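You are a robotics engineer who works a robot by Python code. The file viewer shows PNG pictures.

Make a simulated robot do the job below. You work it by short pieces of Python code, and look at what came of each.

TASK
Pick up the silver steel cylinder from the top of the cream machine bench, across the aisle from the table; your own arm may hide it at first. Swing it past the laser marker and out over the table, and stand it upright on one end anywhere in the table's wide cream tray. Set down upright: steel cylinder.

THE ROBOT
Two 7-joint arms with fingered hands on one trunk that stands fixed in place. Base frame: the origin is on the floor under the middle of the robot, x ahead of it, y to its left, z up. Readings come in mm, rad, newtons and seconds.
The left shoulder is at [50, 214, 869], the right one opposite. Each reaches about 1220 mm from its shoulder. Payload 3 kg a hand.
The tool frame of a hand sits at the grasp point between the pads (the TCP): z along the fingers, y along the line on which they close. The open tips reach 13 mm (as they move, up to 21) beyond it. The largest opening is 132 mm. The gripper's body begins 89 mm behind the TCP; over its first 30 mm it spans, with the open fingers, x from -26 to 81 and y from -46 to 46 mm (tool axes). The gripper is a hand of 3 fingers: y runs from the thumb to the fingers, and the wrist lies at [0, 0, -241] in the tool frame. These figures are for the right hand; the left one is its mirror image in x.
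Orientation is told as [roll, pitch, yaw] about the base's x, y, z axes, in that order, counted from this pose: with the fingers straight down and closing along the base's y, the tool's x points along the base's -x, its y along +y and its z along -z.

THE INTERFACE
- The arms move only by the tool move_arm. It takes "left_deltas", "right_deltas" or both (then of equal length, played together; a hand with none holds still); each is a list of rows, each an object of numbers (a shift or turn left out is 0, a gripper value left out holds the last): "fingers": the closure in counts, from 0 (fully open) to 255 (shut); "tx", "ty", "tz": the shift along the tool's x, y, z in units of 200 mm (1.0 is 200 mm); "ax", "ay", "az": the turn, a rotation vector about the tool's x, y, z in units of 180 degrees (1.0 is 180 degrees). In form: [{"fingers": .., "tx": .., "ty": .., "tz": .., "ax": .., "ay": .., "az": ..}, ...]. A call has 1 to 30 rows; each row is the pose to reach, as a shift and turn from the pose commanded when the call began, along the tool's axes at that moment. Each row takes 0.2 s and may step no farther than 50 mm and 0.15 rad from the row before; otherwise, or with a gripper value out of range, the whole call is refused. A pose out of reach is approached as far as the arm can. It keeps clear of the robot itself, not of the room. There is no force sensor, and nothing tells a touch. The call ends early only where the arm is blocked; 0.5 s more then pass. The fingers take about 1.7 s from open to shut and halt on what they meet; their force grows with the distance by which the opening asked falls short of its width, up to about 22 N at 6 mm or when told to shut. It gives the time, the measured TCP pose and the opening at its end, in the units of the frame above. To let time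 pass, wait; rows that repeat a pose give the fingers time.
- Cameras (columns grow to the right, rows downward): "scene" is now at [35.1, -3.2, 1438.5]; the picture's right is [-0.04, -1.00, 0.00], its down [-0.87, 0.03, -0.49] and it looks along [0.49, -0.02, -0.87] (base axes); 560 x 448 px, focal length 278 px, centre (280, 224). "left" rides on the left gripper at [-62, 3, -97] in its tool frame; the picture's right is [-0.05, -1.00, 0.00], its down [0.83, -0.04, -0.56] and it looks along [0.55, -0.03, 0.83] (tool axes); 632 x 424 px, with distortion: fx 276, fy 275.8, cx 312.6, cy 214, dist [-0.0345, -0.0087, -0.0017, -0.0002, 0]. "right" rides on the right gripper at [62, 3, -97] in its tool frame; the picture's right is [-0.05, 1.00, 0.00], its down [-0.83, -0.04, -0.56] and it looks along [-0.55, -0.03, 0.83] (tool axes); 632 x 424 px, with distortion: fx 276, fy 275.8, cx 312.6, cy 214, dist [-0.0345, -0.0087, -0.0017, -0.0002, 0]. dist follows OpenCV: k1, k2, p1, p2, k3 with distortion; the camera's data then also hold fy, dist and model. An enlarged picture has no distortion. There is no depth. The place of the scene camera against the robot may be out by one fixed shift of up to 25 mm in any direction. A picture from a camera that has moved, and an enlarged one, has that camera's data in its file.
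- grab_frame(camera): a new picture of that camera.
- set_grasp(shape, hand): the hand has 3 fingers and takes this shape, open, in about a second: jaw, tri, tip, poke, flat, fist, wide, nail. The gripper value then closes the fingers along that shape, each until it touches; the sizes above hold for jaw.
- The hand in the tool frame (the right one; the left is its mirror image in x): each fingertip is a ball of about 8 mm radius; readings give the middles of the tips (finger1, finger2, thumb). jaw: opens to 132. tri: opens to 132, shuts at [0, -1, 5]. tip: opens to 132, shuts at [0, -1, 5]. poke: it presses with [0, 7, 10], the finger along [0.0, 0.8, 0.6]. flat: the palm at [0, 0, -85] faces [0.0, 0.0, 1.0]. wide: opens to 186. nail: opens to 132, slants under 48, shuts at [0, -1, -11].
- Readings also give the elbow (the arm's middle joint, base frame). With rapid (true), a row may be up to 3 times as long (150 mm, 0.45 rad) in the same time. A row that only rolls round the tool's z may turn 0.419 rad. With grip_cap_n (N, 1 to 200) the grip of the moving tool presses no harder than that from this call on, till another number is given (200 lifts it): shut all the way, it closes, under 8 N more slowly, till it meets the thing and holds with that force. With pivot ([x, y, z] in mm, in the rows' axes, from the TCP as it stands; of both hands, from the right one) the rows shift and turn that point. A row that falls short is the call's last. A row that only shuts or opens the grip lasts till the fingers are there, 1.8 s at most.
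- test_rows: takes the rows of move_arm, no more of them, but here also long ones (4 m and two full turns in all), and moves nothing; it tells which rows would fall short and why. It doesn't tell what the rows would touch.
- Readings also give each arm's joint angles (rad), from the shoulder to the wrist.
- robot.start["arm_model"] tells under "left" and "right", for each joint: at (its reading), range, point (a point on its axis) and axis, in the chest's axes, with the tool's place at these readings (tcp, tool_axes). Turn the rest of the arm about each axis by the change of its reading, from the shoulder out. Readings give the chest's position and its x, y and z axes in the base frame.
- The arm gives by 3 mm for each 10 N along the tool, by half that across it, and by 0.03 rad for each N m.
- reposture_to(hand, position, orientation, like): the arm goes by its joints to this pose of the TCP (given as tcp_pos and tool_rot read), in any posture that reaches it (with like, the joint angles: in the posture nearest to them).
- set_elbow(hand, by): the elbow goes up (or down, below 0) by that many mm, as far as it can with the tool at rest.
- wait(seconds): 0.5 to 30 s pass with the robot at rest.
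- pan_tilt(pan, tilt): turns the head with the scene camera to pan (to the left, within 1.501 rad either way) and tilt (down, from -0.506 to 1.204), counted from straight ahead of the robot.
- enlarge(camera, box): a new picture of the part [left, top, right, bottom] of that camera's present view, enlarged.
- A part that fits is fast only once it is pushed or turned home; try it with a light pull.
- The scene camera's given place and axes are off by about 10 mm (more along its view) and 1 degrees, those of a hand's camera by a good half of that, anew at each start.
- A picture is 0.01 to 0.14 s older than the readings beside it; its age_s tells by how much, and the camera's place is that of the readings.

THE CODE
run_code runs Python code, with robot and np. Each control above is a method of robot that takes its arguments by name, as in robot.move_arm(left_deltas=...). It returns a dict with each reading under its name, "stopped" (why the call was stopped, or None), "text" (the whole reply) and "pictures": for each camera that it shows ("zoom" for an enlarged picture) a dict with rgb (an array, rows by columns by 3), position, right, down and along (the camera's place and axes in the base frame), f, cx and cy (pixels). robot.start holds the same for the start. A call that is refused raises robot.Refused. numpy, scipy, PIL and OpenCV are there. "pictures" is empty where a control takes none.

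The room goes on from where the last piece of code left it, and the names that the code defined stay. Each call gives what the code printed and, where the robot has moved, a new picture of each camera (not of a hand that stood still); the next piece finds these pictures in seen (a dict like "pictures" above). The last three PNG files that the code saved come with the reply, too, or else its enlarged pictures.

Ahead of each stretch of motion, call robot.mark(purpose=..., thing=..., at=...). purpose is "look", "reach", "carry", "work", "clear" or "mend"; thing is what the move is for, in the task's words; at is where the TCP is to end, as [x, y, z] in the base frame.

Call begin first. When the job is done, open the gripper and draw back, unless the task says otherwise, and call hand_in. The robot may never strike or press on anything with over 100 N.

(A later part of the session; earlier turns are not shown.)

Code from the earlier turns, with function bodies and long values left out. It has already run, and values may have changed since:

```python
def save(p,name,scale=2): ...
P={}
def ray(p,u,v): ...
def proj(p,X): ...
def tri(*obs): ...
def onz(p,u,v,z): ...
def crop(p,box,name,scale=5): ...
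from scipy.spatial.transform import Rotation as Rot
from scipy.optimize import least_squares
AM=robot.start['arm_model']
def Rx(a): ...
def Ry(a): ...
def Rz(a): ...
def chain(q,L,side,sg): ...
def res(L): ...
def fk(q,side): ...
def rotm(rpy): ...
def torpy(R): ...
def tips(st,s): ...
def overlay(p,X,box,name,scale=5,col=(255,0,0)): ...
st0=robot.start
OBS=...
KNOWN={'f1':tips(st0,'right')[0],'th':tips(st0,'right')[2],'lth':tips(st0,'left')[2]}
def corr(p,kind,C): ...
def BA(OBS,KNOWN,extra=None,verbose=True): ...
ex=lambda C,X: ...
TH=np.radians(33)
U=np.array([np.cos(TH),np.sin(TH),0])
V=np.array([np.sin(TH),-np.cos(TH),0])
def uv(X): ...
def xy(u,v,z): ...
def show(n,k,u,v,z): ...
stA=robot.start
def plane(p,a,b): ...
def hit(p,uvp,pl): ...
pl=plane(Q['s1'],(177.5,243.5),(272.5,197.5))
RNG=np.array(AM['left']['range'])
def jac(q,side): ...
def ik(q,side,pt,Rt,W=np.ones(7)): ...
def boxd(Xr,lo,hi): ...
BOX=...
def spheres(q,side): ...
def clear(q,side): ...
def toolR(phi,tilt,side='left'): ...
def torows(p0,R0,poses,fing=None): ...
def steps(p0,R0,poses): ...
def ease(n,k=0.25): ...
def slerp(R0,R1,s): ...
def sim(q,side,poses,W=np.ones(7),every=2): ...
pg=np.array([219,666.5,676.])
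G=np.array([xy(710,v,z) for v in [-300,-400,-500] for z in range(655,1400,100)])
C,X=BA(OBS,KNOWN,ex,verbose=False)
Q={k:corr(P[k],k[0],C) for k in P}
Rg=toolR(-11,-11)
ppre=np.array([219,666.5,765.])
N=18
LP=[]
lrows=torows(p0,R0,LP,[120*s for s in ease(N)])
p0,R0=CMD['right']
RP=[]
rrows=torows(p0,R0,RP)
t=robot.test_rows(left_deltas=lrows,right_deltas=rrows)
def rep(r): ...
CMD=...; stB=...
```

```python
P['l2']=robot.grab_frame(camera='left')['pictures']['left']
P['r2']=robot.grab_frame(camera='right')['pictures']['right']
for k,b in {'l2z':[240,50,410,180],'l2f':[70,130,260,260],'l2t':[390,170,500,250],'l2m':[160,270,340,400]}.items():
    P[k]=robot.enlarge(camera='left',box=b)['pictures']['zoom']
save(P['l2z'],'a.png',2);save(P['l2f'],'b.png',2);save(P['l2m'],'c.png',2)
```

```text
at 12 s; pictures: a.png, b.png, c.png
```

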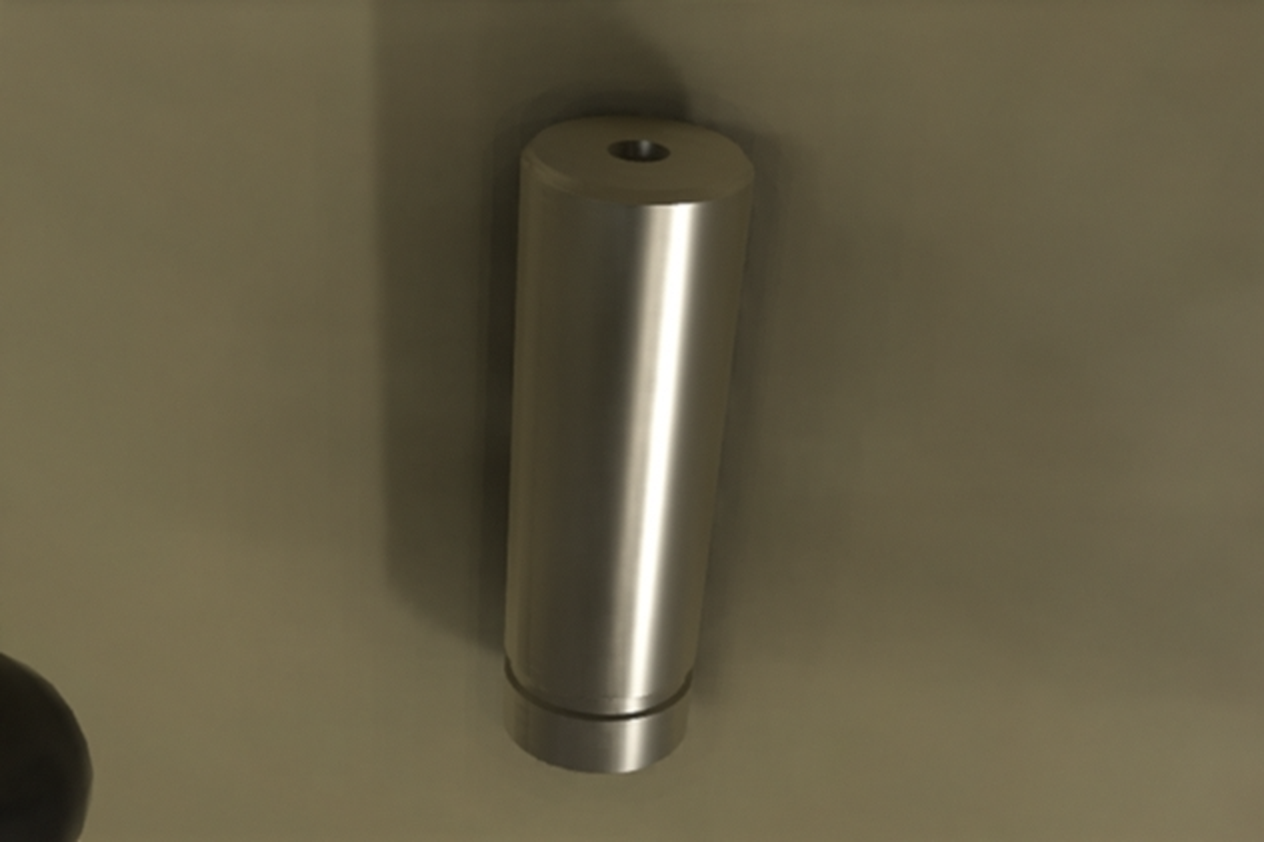

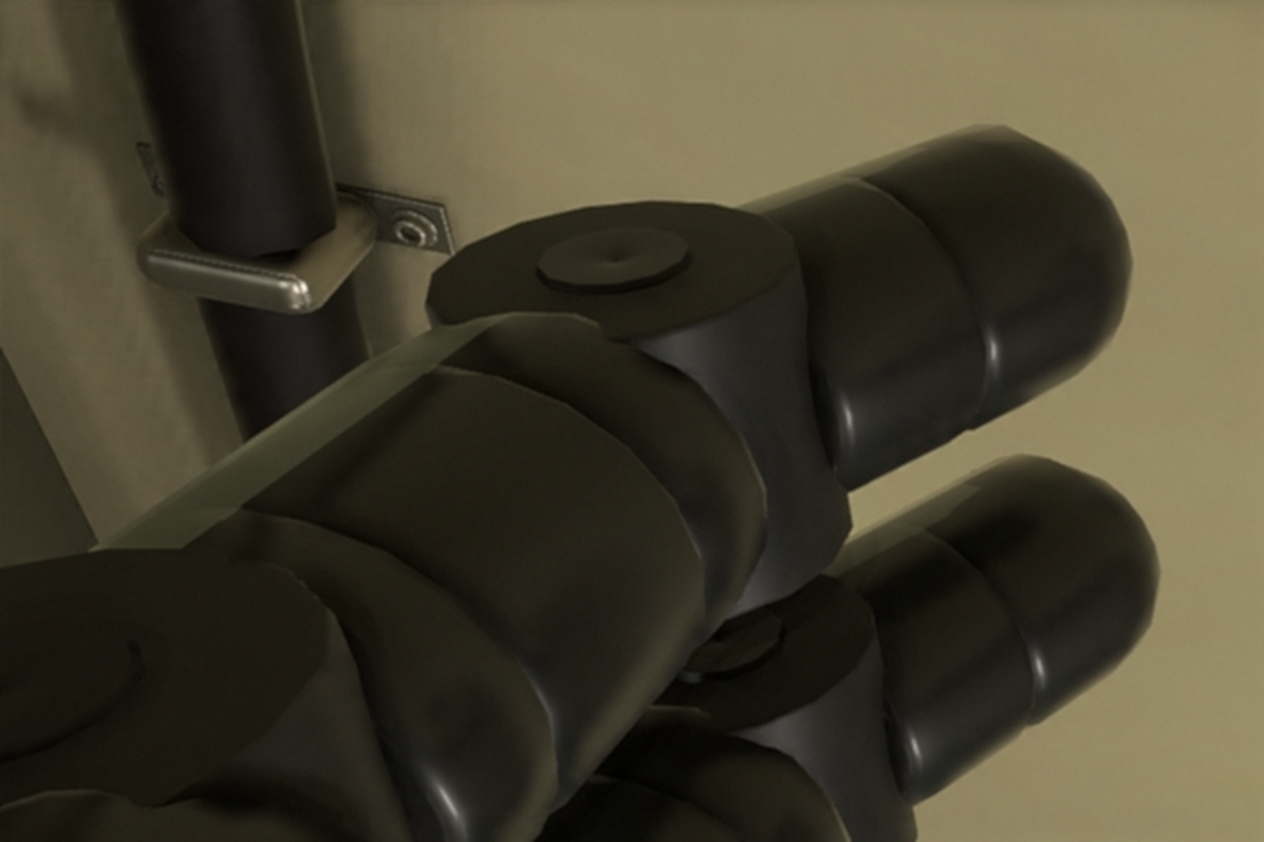

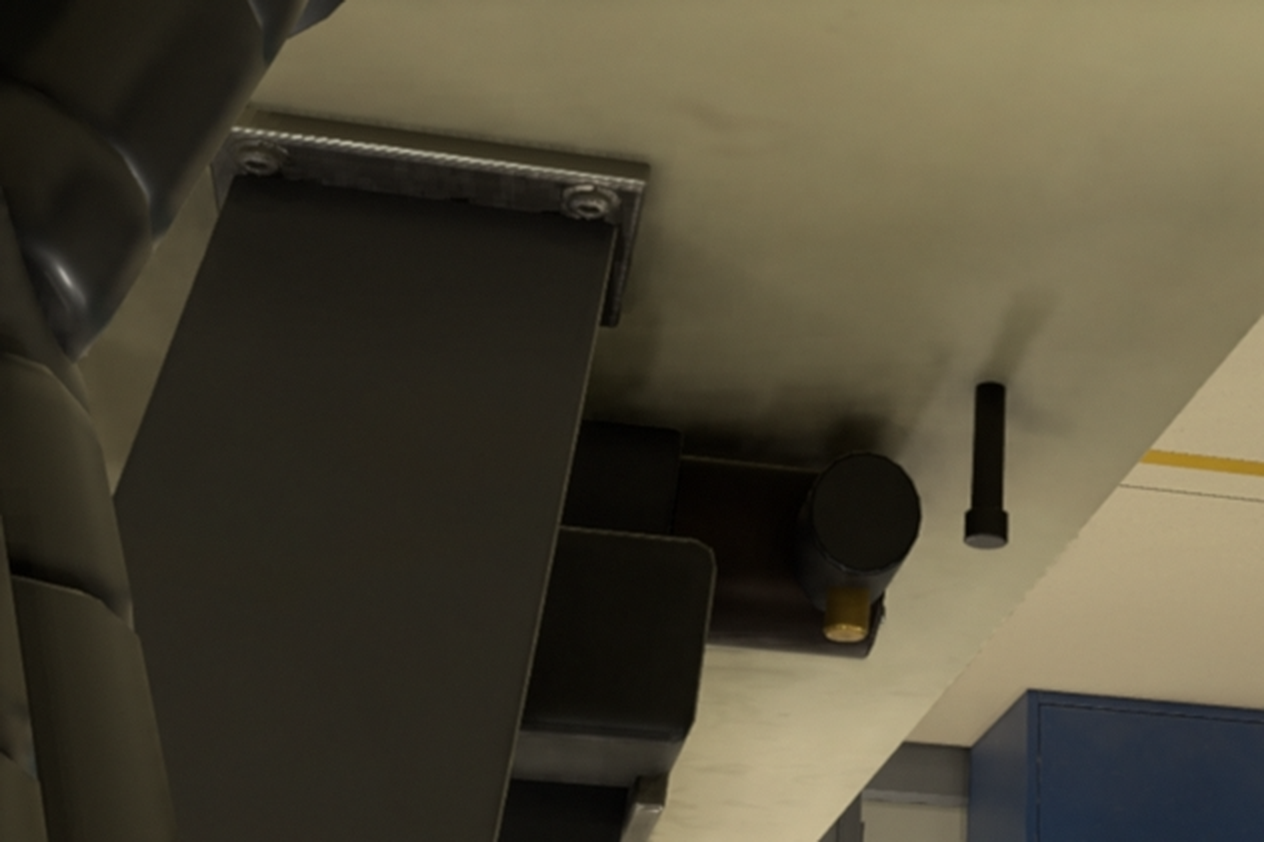

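```python
save(P['lz0'],'a.png',2);save(P['l1c'],'b.png',2);save(P['l2t'],'c.png',2)
```

```text
at 12 s; pictures: a.png, b.png, c.png
```

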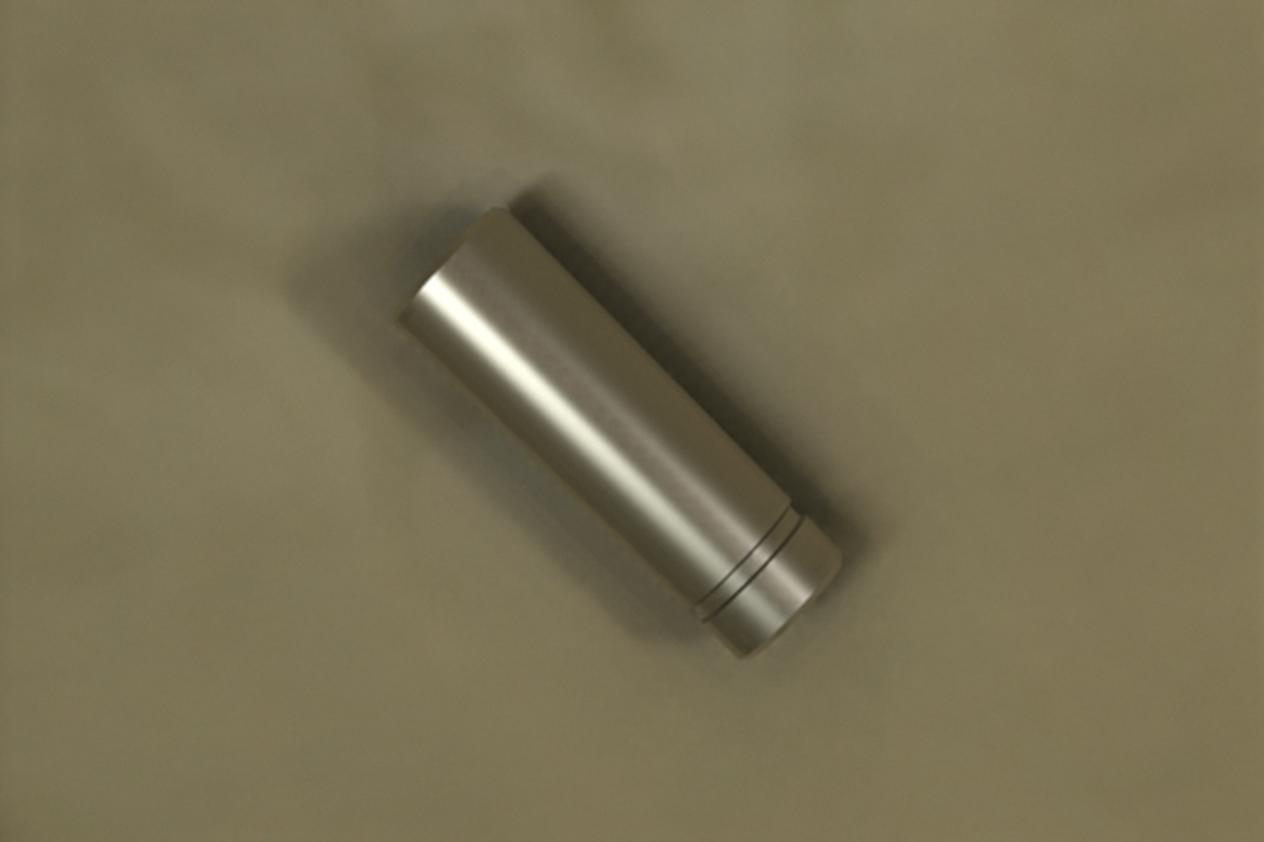

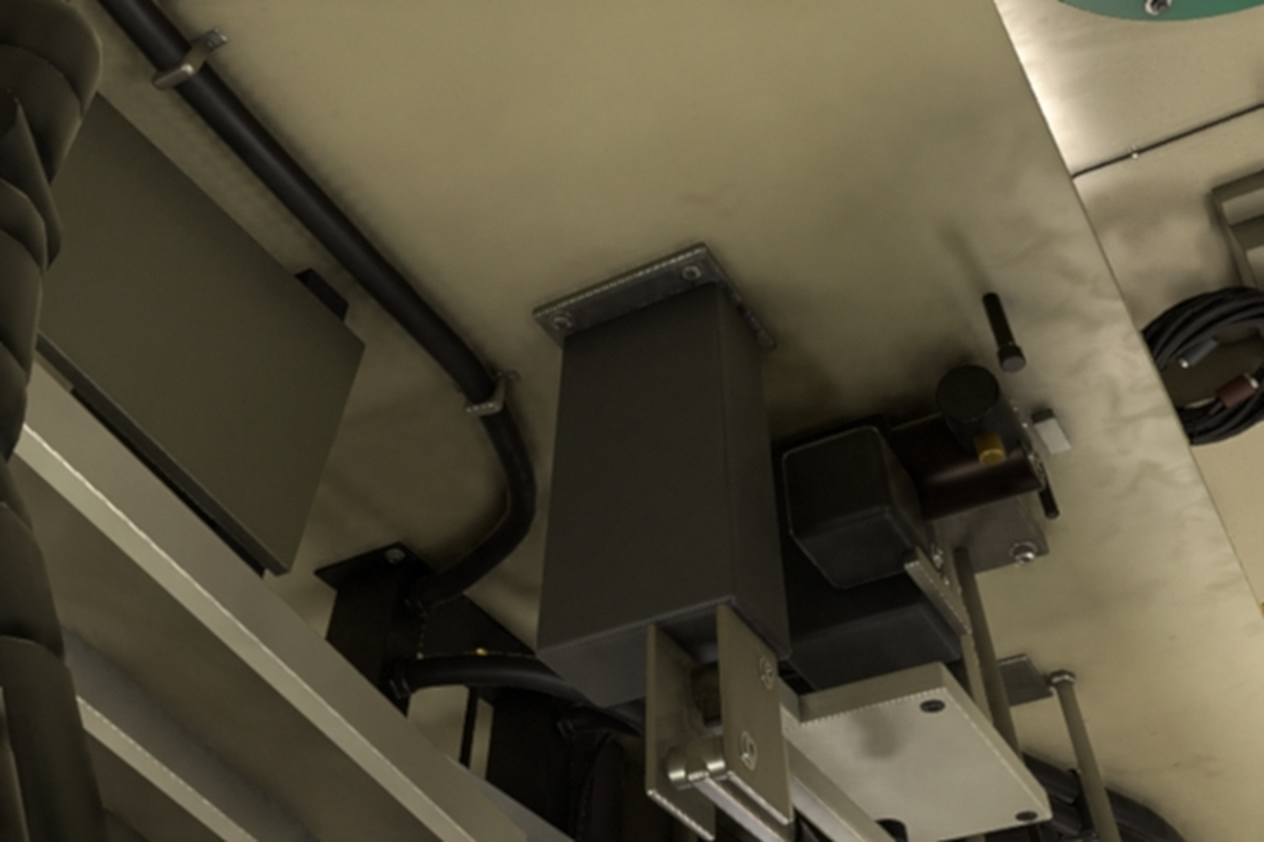

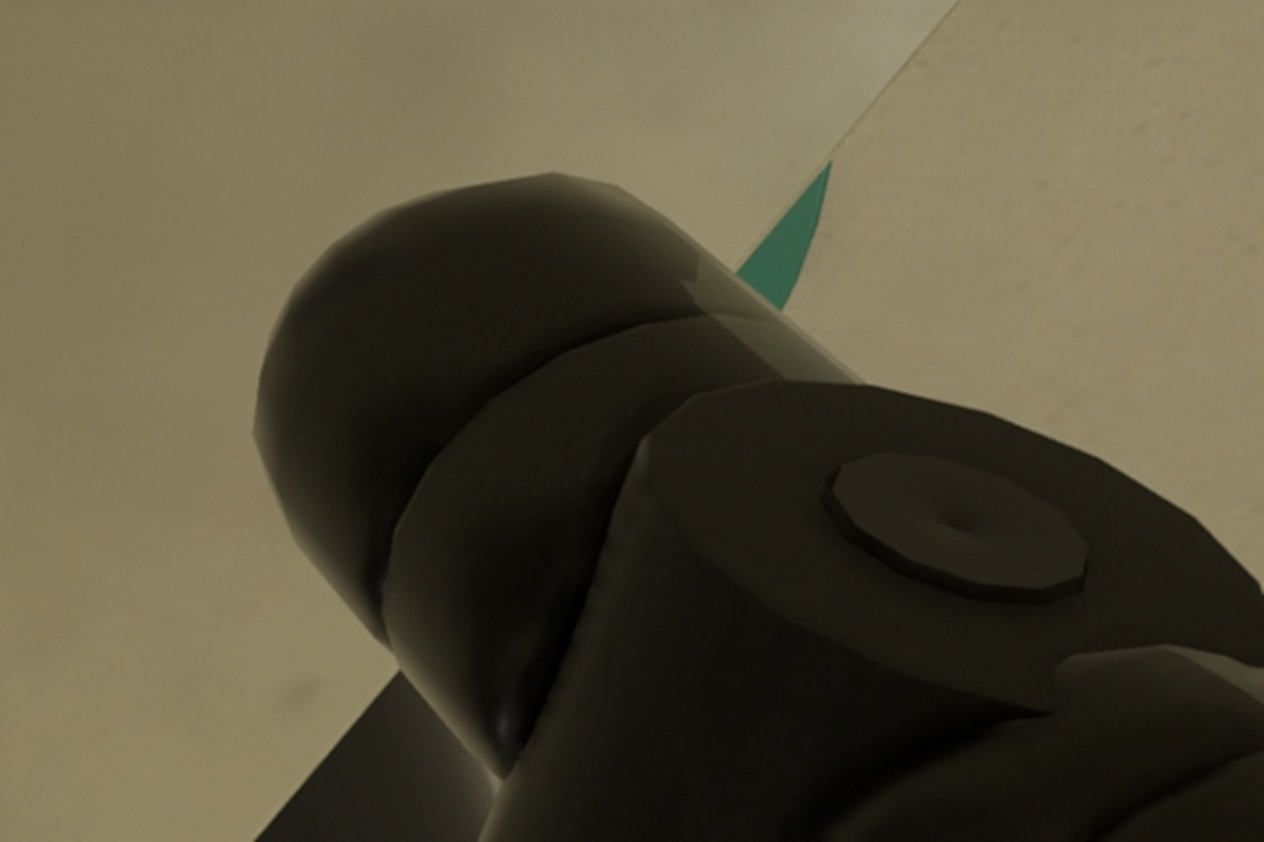

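```python
H=lambda L:[(a/2,b/2) for a,b in L]
SH={'cs':(('l1f',927,584),('l2f',411,232)),'cc':(('l1f',930,565),('l2f',443,205)),'p1':(('l1c',691,273),('l2m',591,206)),'p2':(('l1c',561,322),('l2m',259,160)),
'bh':(('l1c',1014,365),('l2m',986,541)),'bb':(('l1c',991,298),('l2m',990,386)),'br':(('l1c',992,456),('l2m',846,633)),'bd':(('l1c',967,391),('l2m',866,511))}
def nomtips(st,t):return np.array(t)@rotm(st['left_tool_rot']).T+st['left_tcp_pos']
tA=nomtips(stA,[[-12.2,74.3,4.7],[12.2,74.3,4.7],[0,-75.1,3.9]]);tB=nomtips(stB,[[-12,42.5,4.7],[12,42.5,4.7],[0,-43.3,4.2]])
SIL=[('l2f',tB[0],H([(975,125),(1005,127),(1060,152),(1100,185),(1122,220),(1133,262),(1124,305),(1105,340),(1070,372)])),
('l2f',tB[1],H([(1020,455),(1050,460),(1100,483),(1135,515),(1153,545),(1160,575),(1154,610),(1135,645)])),
('l2t',tB[2],H([(553,172),(440,190),(380,212),(330,245),(290,290),(262,370),(253,432),(270,490),(293,540)])),
('l1f',tA[0],H([(460,155),(510,160),(560,175),(610,210),(640,245),(658,290),(657,330),(640,380)])),
('l1f',tA[1],H([(610,501),(650,507),(700,533),(730,570),(744,610),(741,650)])),
('l1t',tA[2],H([(480,197),(420,205),(350,227),(295,270),(268,308),(258,355),(265,400)]))]
CE=[('lz0',H([(520,220),(650,358),(785,497),(835,553),(408,328),(550,468),(690,608),(733,652)])),('l2z',H([(521,170),(512,420),(504,650),(503,715),(754,180),(724,420),(696,660),(689,720)]))]
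def fitall(useTips=True):
    X0=np.array([tri(*[(P[k],a/2,b/2) for k,a,b in o])[0] for o in SH.values()])
    def res(x):
        Cc={'l':x[:6]};q={k:corr(P[k],'l',Cc) for k in ['l1f','l2f','l1c','l2m','l2t','l1t','lz0','l2z']}
        e=x[6:9];a=np.array([np.cos(x[9]),np.sin(x[9]),0]);Lc,rc=x[10:12];rt=x[12:14];r=[]
        # small pose error between the two stations
        for k in q:
            if k[1]=='2':
                dR=Rot.from_rotvec(x[17:20]).as_matrix();q[k]['position']=q[k]['position']+x[14:17]
                for n in ['right','down','along']:q[k][n]=dR@q[k][n]
        r+=list(x[14:17]/0.4)+list(x[17:20]/0.0015)
        for o,Xp in zip(SH.values(),x[20:].reshape(-1,3)):
            for k,u,v in o:r+=list((proj(q[k],Xp)[0]-(u/2,v/2))/1.0)
        if useTips:
          for i,(k,c,pts) in enumerate(SIL):
            for u,v in pts:
                o,d=ray(q[k],u,v);r.append((np.linalg.norm(np.cross(c-o,d))-rt[int(i%3==2)])/0.8)
        for k,pts in CE:
            for u,v in pts:
                o,d=ray(q[k],u,v);n=np.cross(d,a);r.append((abs((e-o)@n)/np.linalg.norm(n)-rc)/0.25)
        r+=list((proj(q['l2z'],e)[0]-(639/2,151/2))/1.0)
        up=np.array([0,0,1.])
        def along(k,u,v,z):return (onz(q[k],u/2,v/2,z)-e)@a
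        def along(k,u,v,z):
            o,d=ray(q[k],u/2,v/2);return (o+d*(z-o[2])/d[2]-e)@a
        r.append((along('lz0',446,259,e[2]+rc-1))/0.5)
        r.append((along('lz0',800,613,e[2]+rc-1)+Lc)/0.5)
        r.append((along('l2z',603,773,e[2]+rc)+Lc-1)/0.5)
        r+=list(x[:3]/0.007)+list(x[3:6]/[4,4,5])+list((rt-8.5)/1)
        return np.array(r)
    f=least_squares(res,np.concatenate([np.zeros(6),[233,680,666,0.77,64,11.5,8,8],np.zeros(6),X0.ravel()]),x_scale='jac')
    sd=np.sqrt(np.diag(np.linalg.pinv(f.jac.T@f.jac)))
    print('cost',f.cost,len(f.fun));print('cam',f.x[:6].round(4),sd[:6].round(4));print('end,yaw,L,r',f.x[6:12].round(3),sd[6:12].round(3),'tip r',f.x[12:14].round(2),'dpose',f.x[14:20].round(4));print(f.x[20:].reshape(-1,3).round(1))
    return f
f0=fitall(False);f1=fitall(True)
```

```text
cost 14.038863703343317 67
cam [ 0.0041 -0.0111 -0.0061 -3.5887  6.6025  9.9527] [0.0043 0.0046 0.0059 2.0457 3.127  3.8781]
end,yaw,L,r [230.989 677.255 675.688   0.766  61.883  10.472] [1.695 1.861 4.645 0.007 0.711 0.107] tip r [8.5 8.5] dpose [ 0.0221 -0.1646 -0.1411  0.0002 -0.0003  0.    ]
[[  67.9  732.   667.5]
 [  72.2  731.1  665. ]
 [ -46.5  534.9  668.6]
 [ -82.8  594.3  669.1]
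 [ -65.9  389.1  696.5]
 [ -65.9  389.6  657.1]
 [-114.1  391.6  709.6]
 [-100.4  400.2  684.5]]
cost 26.123080954471632 114
cam [-0.0092 -0.007  -0.0077 -5.0229 -0.8231  9.875 ] [0.002  0.0034 0.0037 0.7467 0.4321 0.7273]
end,yaw,L,r [231.558 679.271 668.336   0.77   63.157  10.653] [0.546 0.652 1.046 0.005 0.492 0.075] tip r [8.54 8.92] dpose [-0.3288 -0.2146  0.1779  0.0007 -0.0008  0.0009]
[[  65.4  734.1  661. ]
 [  69.8  733.2  658.4]
 [ -48.5  534.   665.7]
 [ -86.   593.8  665.7]
 [ -66.   387.6  696.1]
 [ -66.2  387.9  656.5]
 [-114.8  389.8  709.6]
 [-101.2  398.4  684.1]]
at 12 s; pictures: none, as the robot has not moved
```

```python
C['l']=f1.x[:6].copy()
e=f1.x[6:9];ya=f1.x[9];a=np.array([np.cos(ya),np.sin(ya),0])
Rg=toolR(33-np.degrees(ya),-14);pg=e-19.5*a+np.array([0,0,0.9])-4.6*Rg[:,2];print(pg)
p0,R0=CMD['left'];S=[0.14,0.36,0.58,0.77,0.9,0.97,1.0]
LP=[(p0+(pg-p0)*s,slerp(R0,Rg,min(1,s*1.2))) for s in S]
sim(stB['left_joint angles'],'left',LP,every=3)
robot.mark(purpose="reach",thing="steel cylinder",at=pg.tolist())
r=robot.move_arm(left_deltas=torows(p0,R0,LP,[120+42*s for s in S]));CMD['left']=LP[-1];rep(r);stC=r
P['l3']=robot.grab_frame(camera='left')['pictures']['left']
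P['l3z']=robot.enlarge(camera='left',box=[190,120,450,300])['pictures']['zoom'];save(P['l3z'],'a.png',2)
```

```text
[218.35151909 666.47774813 673.69954309]
0 [ 547. -440.  752.] [ 1.21  0.24 -0.07  0.45  0.05  0.26  1.17] 0.0 [('benchwall', 42), ('gutter', 90), ('bench', 117)]
3 [ 546. -440.  695.] [ 1.22  0.29 -0.09  0.44  0.05  0.25  1.2 ] 0.0 [('benchwall', 36), ('bench', 59), ('gutter', 89)]
6 [ 546. -440.  674.] [ 1.22  0.3  -0.09  0.44  0.05  0.24  1.21] 0.0 [('benchwall', 34), ('bench', 38), ('gutter', 89)]
stopped None
left [217.2, 666.0, 674.4] [ 545. -440.  674.] [0.0, 0.249, 0.768] q [1.222, 0.302, -0.091, 0.438, 0.051, 0.237, 1.204] w 47.2 [[-10.9, 32.1, 6.3], [12.4, 32.3, 6.2], [-0.1, -33.5, 4.6]]
   err [-1.2 -0.5  0.7] [-0.003  0.003 -0.002] [('benchwall', 34), ('bench', 39), ('gutter', 89)]
right [299.8, -699.0, 834.1] [-129.  750.  834.] [-0.001, 0.002, 0.313] q [0.656, 0.155, 0.511, 0.393, -1.023, 0.368, -2.539] w 131.8 [[12.3, 73.6, 5.5], [-12.8, 74.4, 4.2], [-0.4, -74.7, 4.1]]
   err [ 2.5  1.1 -0.3] [-0.002  0.002 -0.001] [('rim', 140), ('table', 168), ('laser', 345)]
at 14 s; pictures: scene, left, a.png
```

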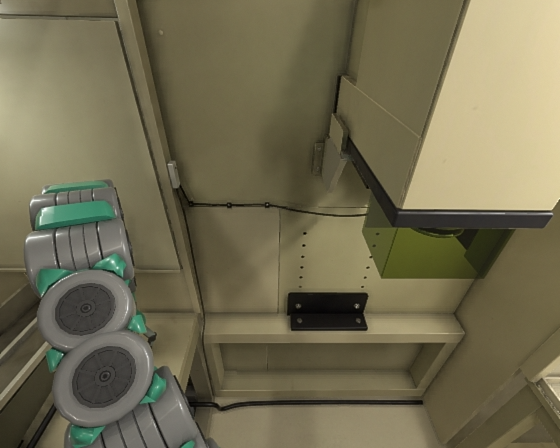

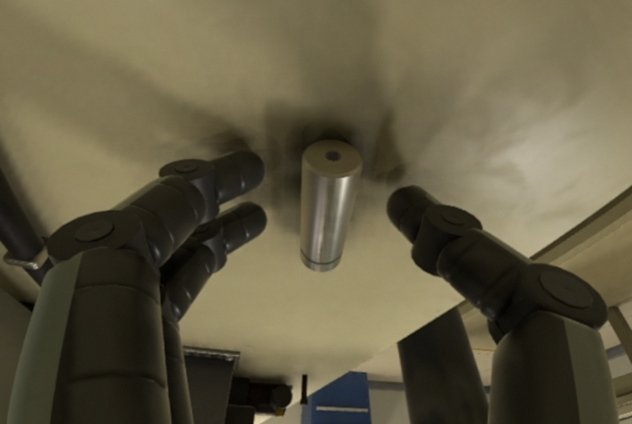

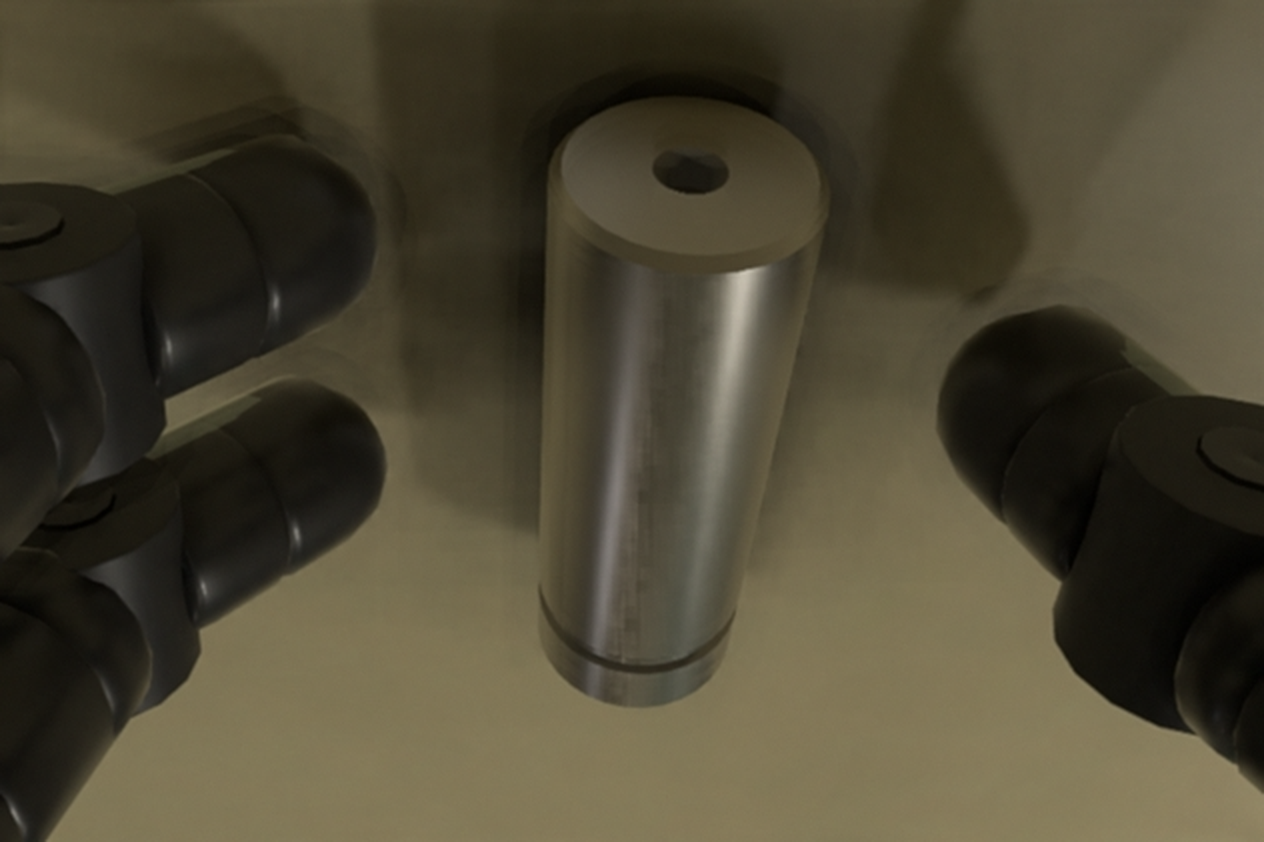

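```python
tC=nomtips(stC,[[-11.7,32.2,5.6],[12.1,32.2,5.6],[0,-33.2,4.5]])
SIL+=[('l3z',tC[0],H([(270,133),(305,138),(345,165),(368,198),(377,235),(368,275),(345,308)])),('l3z',tC[1],H([(290,377),(320,381),(355,402),(378,430),(387,462),(378,500),(355,530)])),('l3z',tC[2],H([(1060,305),(1000,318),(960,348),(942,385),(937,415),(948,455)]))]
CE+=[('l3z',H([(547,200),(543,420),(540,600),(829,200),(778,425),(736,615)]))]
def fit3(useTips=True):
    X0=np.array([tri(*[(P[k],a/2,b/2) for k,a,b in o])[0] for o in SH.values()])
    def res(x):
        Cc={'l':x[:6]};q0={k:corr(P[k],'l',Cc) for k in ['l1f','l2f','l1c','l2m','l2t','l1t','lz0','l2z','l3z']};q={k:dict(v) for k,v in q0.items()}
        e=x[6:9];a=np.array([np.cos(x[9]),np.sin(x[9]),0]);Lc,rc=x[10:12];rt=x[12:14];r=[]
        for k in q:
            if k[1]!='3':
                d=x[14:20] if k[1]=='2' else x[20:26]
                dR=Rot.from_rotvec(d[3:]).as_matrix();q[k]['position']=q[k]['position']+d[:3]
                for n in ['right','down','along']:q[k][n]=dR@q[k][n]
        r+=list(x[14:26]/([0.4]*3+[0.0015]*3+[0.4]*3+[0.0015]*3))
        for o,Xp in zip(SH.values(),x[26:].reshape(-1,3)):
            for k,u,v in o:r+=list((proj(q[k],Xp)[0]-(u/2,v/2))/1.0)
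        if useTips:
          for i,(k,c,pts) in enumerate(SIL):
            for u,v in pts:
                o,d=ray(q0[k],u,v);r.append((np.linalg.norm(np.cross(c-o,d))-rt[int(i%3==2)])/0.8)
        for k,pts in CE:
            for u,v in pts:
                o,d=ray(q[k],u,v);n=np.cross(d,a);r.append((abs((e-o)@n)/np.linalg.norm(n)-rc)/{'lz0':0.25,'l2z':0.15,'l3z':0.1}[k])
        r+=list((proj(q['l2z'],e)[0]-(639/2,151/2))/1.0)+list((proj(q['l3z'],e)[0]-(690/2,171/2))/1.0)
        def along(k,u,v,z):
            o,d=ray(q[k],u/2,v/2);return (o+d*(z-o[2])/d[2]-e)@a
        r+=[along('lz0',446,259,e[2]+rc-1)/0.5,(along('lz0',800,613,e[2]+rc-1)+Lc)/0.5,(along('l2z',603,773,e[2]+rc)+Lc-1)/0.5,(along('l3z',635,708,e[2]+rc)+Lc-1)/0.5]
        r+=list(x[:3]/0.007)+list(x[3:6]/[4,4,7])+list((rt-8.5)/1)
        return np.array(r)
    f=least_squares(res,np.concatenate([f1.x[:14],np.zeros(12),X0.ravel()]),x_scale='jac')
    sd=np.sqrt(np.diag(np.linalg.pinv(f.jac.T@f.jac)))
    print('cost',f.cost,len(f.fun));print('cam',f.x[:6].round(4),sd[:6].round(4));print('end,yaw,L,r',f.x[6:12].round(3),sd[6:12].round(3),'tip r',f.x[12:14].round(2),'dpose',f.x[14:26].round(3))
    e=f.x[6:9];a=np.array([np.cos(f.x[9]),np.sin(f.x[9]),0]);print('tips along, across, up',np.stack([(tC-e)@a,(tC-e)@np.cross([0,0,1],a),(tC-e)[:,2]],1).round(1))
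    return f
f2=fit3(False);f3=fit3(True)
```

```text
cost 22.908118189007 82
cam [-0.0001 -0.0102 -0.004  -3.7339  3.0038  6.4087] [0.0032 0.0046 0.0054 2.0742 3.0945 4.1293]
end,yaw,L,r [233.258 679.166 671.762   0.769  62.788  10.751] [1.687 2.054 4.504 0.006 0.516 0.074] tip r [8.5 8.5] dpose [-0.084 -0.382 -0.611  0.    -0.001  0.001  0.011  0.098  0.252  0.001  0.     0.   ]
tips along, across, up [[-10.7  33.9  -5.7]
 [-33.8  33.9   0.2]
 [-21.8 -31.5  -1.7]]
cost 33.846075857752524 149
cam [-0.0026 -0.007  -0.0074 -4.977   0.3686  9.1383] [0.0025 0.0031 0.0031 0.5869 0.358  0.6081]
end,yaw,L,r [232.254 679.635 668.263   0.774  62.821  10.746] [0.45  0.446 0.653 0.004 0.433 0.059] tip r [8.21 8.48] dpose [-0.03  -0.348 -0.57   0.    -0.001  0.001 -0.096  0.072  0.238  0.     0.001  0.001]
tips along, across, up [[-10.1  32.9  -2.2]
 [-33.2  33.    3.7]
 [-21.6 -32.4   1.8]]
at 14 s; pictures: none, as the robot has not moved
```

```python
C['l']=f3.x[:6].copy();LC,RC=f3.x[10:12]
r=robot.move_arm(left_deltas=[{'fingers':255}]);rep(r);stD=r
P['l4']=robot.grab_frame(camera='left')['pictures']['left']
P['l4z']=robot.enlarge(camera='left',box=[190,120,450,300])['pictures']['zoom'];save(P['l4z'],'a.png',2)
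```

```text
stopped None
left [217.3, 666.1, 674.5] [ 545. -440.  674.] [0.0, 0.249, 0.768] q [1.222, 0.302, -0.091, 0.438, 0.051, 0.237, 1.204] w 17.1 [[-11.7, 16.6, 5.5], [11.5, 15.2, 5.3], [0.0, -17.3, 3.6]]
   err [-1.1 -0.4  0.8] [-0.003  0.003 -0.002] [('benchwall', 34), ('bench', 39), ('gutter', 89)]
right [299.8, -699.1, 834.1] [-129.  750.  834.] [-0.001, 0.002, 0.313] q [0.656, 0.155, 0.511, 0.393, -1.023, 0.368, -2.539] w 131.8 [[12.3, 73.6, 5.5], [-12.8, 74.4, 4.2], [-0.4, -74.7, 4.1]]
   err [ 2.5  1.  -0.3] [-0.002  0.002 -0.001] [('rim', 140), ('table', 168), ('laser', 345)]
at 15 s; pictures: scene, left, a.png
```

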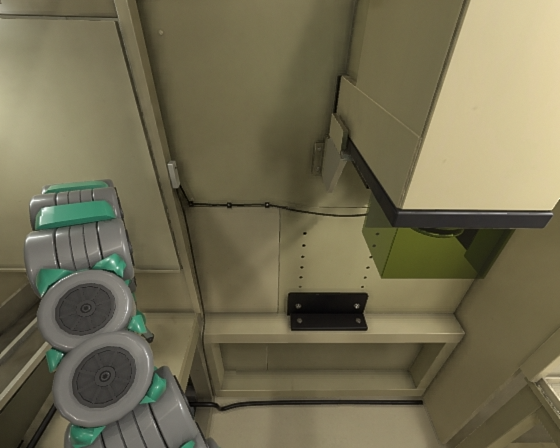

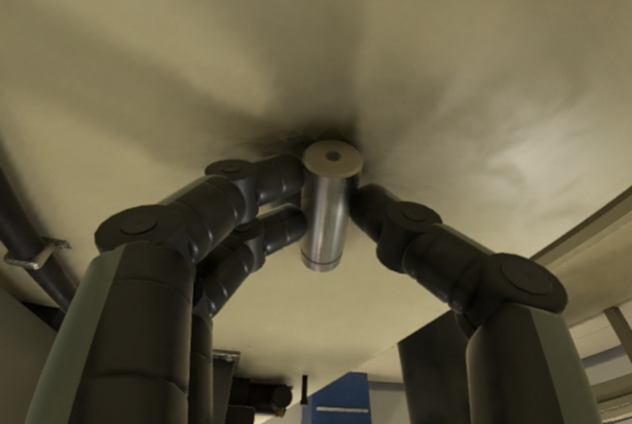

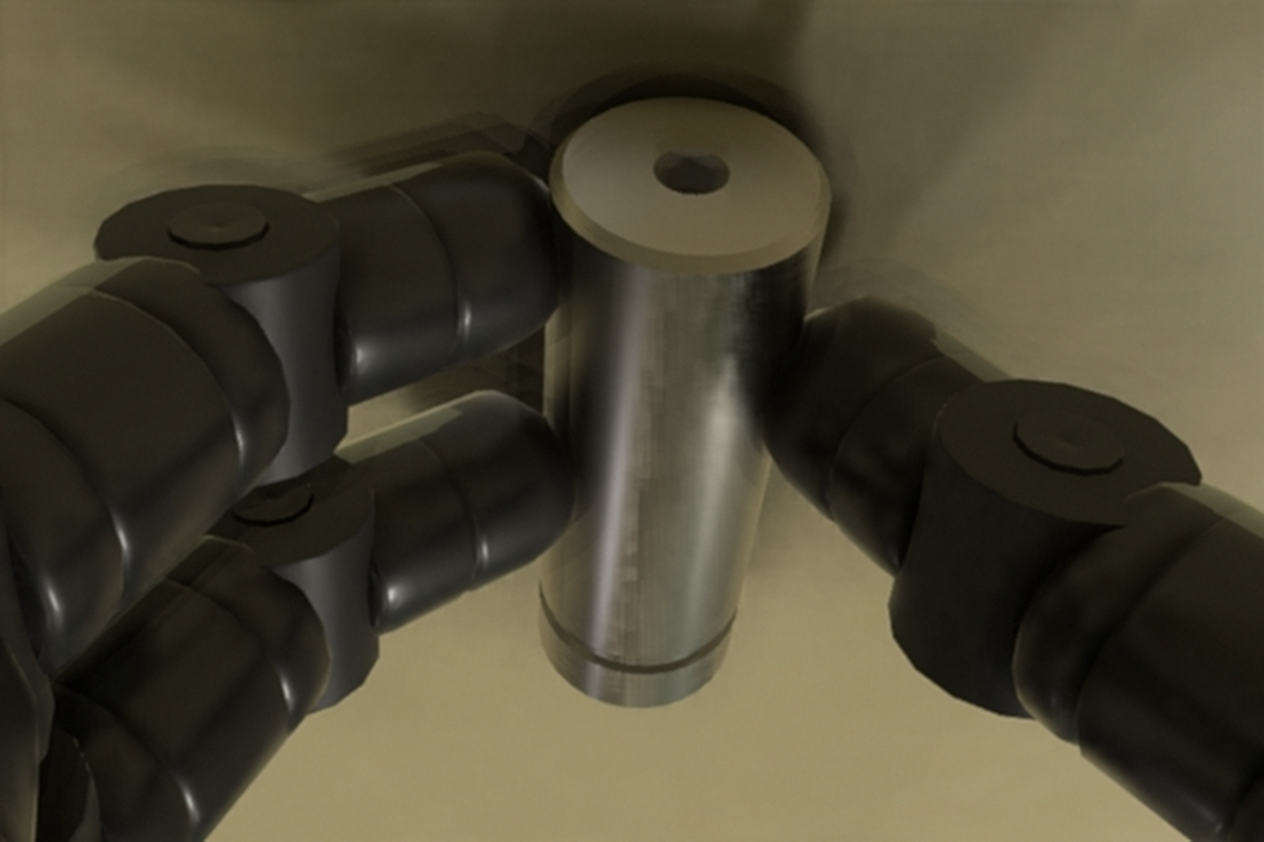

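```python
Q={k:corr(P[k],k[0],C) for k in P}
show('chest front','s0',280,310,869);show('chest corner','s1',224,355,869);show('chest corner','s3',357,382,869)
for k,b in {'r2a':[340,260,440,424],'r2b':[200,0,360,110],'r2c':[200,330,440,424]}.items():P[k]=robot.enlarge(camera='right',box=b)['pictures']['zoom']
save(P['r2a'],'a.png',2);save(P['r2b'],'b.png',2)
from scipy.interpolate import PchipInterpolator,CubicSpline
qR=stD['right_joint angles'];SR=spheres(qR,'right')
def selfclear(q):
    S=spheres(q,'left');d={}
    d['right']=(np.linalg.norm(S[:,None,:3]-SR[None,:,:3],axis=2)-S[:,None,3]-SR[None,:,3]).min()
    hd=np.array([-35,0,1480.])+45*V
    d['head']=(np.linalg.norm(S[:,:3]-hd,axis=1)-S[:,3]-115).min()
    p,R,_,_=fk(q,'left');S2=np.vstack([S[16:],[*p,55]])
    d['chest']=(boxd(S2[:,:3],[-150,-320,600],[125,320,872])-S2[:,3]).min()
    return {k:int(v) for k,v in d.items()}
def pathfrom(W,n,k=0.15):
    W=np.array(W,float);t=np.arange(len(W));f=PchipInterpolator(t,W)
    def pose(w):
        ph=np.radians(w[0]);return xy(158.3+w[1]*np.cos(ph),-152+w[1]*np.sin(ph),w[2]),toolR(w[3],w[4])
    tt=np.linspace(0,t[-1],400);ps=[pose(w) for w in f(tt)]
    ds=[max(np.linalg.norm(b[0]-a[0])/50,Rot.from_matrix(a[1].T@b[1]).magnitude()/0.15) for a,b in zip(ps,ps[1:])]
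    s=np.concatenate([[0],np.cumsum(ds)]);print('min rows',s[-1])
    return [pose(f(np.interp(x*s[-1],s,tt))) for x in ease(n,k)]
def sim2(q,poses,every=2):
    qs=[]
    for i,(p,R) in enumerate(poses):
        q,e=ik(q,'left',p,R);qs.append(q)
        if i%every==0 or i==len(poses)-1:
            c=clear(q,'left');c.update(selfclear(q));print(i,uv(p),q.round(2),round(e,1),sorted(c.items(),key=lambda x:x[1])[:4])
    return qs
d=np.array([CMD['left'][0]@U-158.3,CMD['left'][0]@V+152]);w0=[np.degrees(np.arctan2(d[1],d[0])),np.linalg.norm(d),CMD['left'][0][2],33-np.degrees(ya),-14];print(w0)
W=[w0,[w0[0]+1,w0[1]-8,730,w0[3]+1,-13],[-15,410,830,5,-5],[20,315,885,32,5],[55,290,900,62,12],[82,380,900,85,28],[90,700,860,90,58],[90,1020,800,90,76]]
LP=pathfrom(W,48);qs=sim2(stD['left_joint angles'],LP)
```

```text
chest front [141.7  -2.6 869. ] [117.  79. 869.]
chest corner [-105.8  277.8  869. ] [  63. -291.  869.]
chest corner [-105.1 -276.5  869. ] [-239.  175.  869.]
[np.float64(-36.601507293923625), np.float64(483.0766386161198), np.float64(673.6995430933769), np.float64(-11.090032177761252), -14]
min rows 30.609150379261067
0 [ 546. -440.  682.] [ 1.22  0.3  -0.09  0.44  0.05  0.24  1.2 ] 0.0 [('benchwall', 35), ('bench', 46), ('gutter', 90), ('ledge', 138)]
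2 [ 545. -434.  712.] [ 1.21  0.27 -0.08  0.45  0.05  0.25  1.19] 0.0 [('benchwall', 39), ('bench', 76), ('gutter', 96), ('machine', 142)]
4 [ 548. -408.  753.] [ 1.15  0.23 -0.07  0.47  0.06  0.25  1.17] 0.0 [('benchwall', 39), ('bench', 117), ('gutter', 122), ('machine', 142)]
6 [ 556. -350.  789.] [ 1.03  0.19 -0.07  0.5   0.09  0.24  1.16] 0.0 [('benchwall', 34), ('wall', 113), ('machine', 142), ('bench', 153)]
8 [ 557. -286.  819.] [ 0.9   0.14 -0.06  0.53  0.12  0.23  1.16] 0.0 [('benchwall', 39), ('wall', 106), ('machine', 142), ('bench', 182)]
10 [ 546. -219.  843.] [ 0.75  0.1  -0.05  0.57  0.14  0.21  1.16] 0.0 [('benchwall', 79), ('wall', 122), ('machine', 142), ('bench', 182)]
12 [ 522. -155.  861.] [ 0.59  0.06 -0.04  0.6   0.16  0.19  1.16] 0.0 [('machine', 142), ('benchwall', 152), ('head', 153), ('wall', 154)]
14 [487. -94. 875.] [ 0.41  0.02 -0.04  0.64  0.17  0.17  1.17] 0.0 [('head', 123), ('machine', 142), ('laser', 150), ('shield', 177)]
16 [448. -35. 886.] [ 0.21 -0.02 -0.03  0.65  0.18  0.16  1.19] 42.6 [('head', 96), ('laser', 110), ('shield', 123), ('machine', 142)]
18 [404.  20. 894.] [-0.02 -0.05 -0.03  0.65  0.19  0.15  1.21] 85.8 [('shield', 64), ('laser', 67), ('head', 83), ('machine', 142)]
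20 [350.  67. 899.] [-0.26 -0.08 -0.03  0.65  0.2   0.14  1.23] 124.6 [('shield', 22), ('laser', 28), ('head', 78), ('machine', 142)]
22 [297. 110. 900.] [-0.48 -0.1  -0.02  0.65  0.21  0.12  1.25] 167.6 [('shield', 24), ('laser', 30), ('head', 74), ('machine', 142)]
24 [250. 163. 900.] [-0.67 -0.09 -0.    0.65  0.21  0.07  1.25] 186.1 [('laser', 59), ('head', 66), ('shield', 67), ('machine', 142)]
26 [212. 223. 900.] [-0.8  -0.07  0.03  0.65  0.21 -0.    1.25] 195.3 [('head', 62), ('laser', 83), ('shield', 100), ('machine', 142)]
28 [194. 292. 895.] [-0.85 -0.02  0.06  0.65  0.2  -0.09  1.24] 171.2 [('head', 70), ('laser', 87), ('shield', 114), ('machine', 142)]
30 [181. 362. 886.] [-0.9   0.05  0.1   0.65  0.16 -0.17  1.23] 103.2 [('laser', 68), ('head', 83), ('shield', 106), ('right', 133)]
32 [169. 432. 877.] [-0.95  0.11  0.13  0.65  0.12 -0.22  1.22] 9.5 [('laser', 63), ('head', 93), ('shield', 94), ('right', 118)]
34 [161. 502. 867.] [-1.    0.17  0.16  0.61  0.06 -0.25  1.21] 0.0 [('laser', 60), ('shield', 89), ('head', 109), ('right', 113)]
36 [158. 573. 856.] [-1.06  0.22  0.19  0.55  0.   -0.26  1.22] 0.0 [('laser', 63), ('shield', 90), ('right', 119), ('head', 125)]
38 [158. 644. 844.] [-1.12  0.27  0.22  0.49 -0.07 -0.26  1.27] 0.0 [('laser', 83), ('shield', 99), ('right', 125), ('machine', 142)]
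40 [158. 714. 832.] [-1.2   0.33  0.25  0.41 -0.15 -0.24  1.36] 0.0 [('right', 114), ('rim', 115), ('shield', 119), ('laser', 120)]
42 [158. 781. 818.] [-1.25  0.4   0.24  0.32 -0.21 -0.21  1.52] 0.0 [('right', 83), ('rim', 93), ('table', 121), ('machine', 142)]
44 [158. 830. 808.] [-1.25  0.45  0.2   0.25 -0.23 -0.17  1.65] 0.0 [('right', 67), ('rim', 93), ('table', 109), ('machine', 142)]
46 [158. 860. 802.] [-1.22  0.49  0.17  0.19 -0.23 -0.15  1.72] 0.0 [('right', 64), ('rim', 87), ('table', 101), ('machine', 142)]
47 [158. 868. 800.] [-1.21  0.5   0.16  0.18 -0.23 -0.14  1.74] 0.0 [('right', 65), ('rim', 87), ('table', 99), ('machine', 142)]
at 15 s; pictures: a.png, b.png
```

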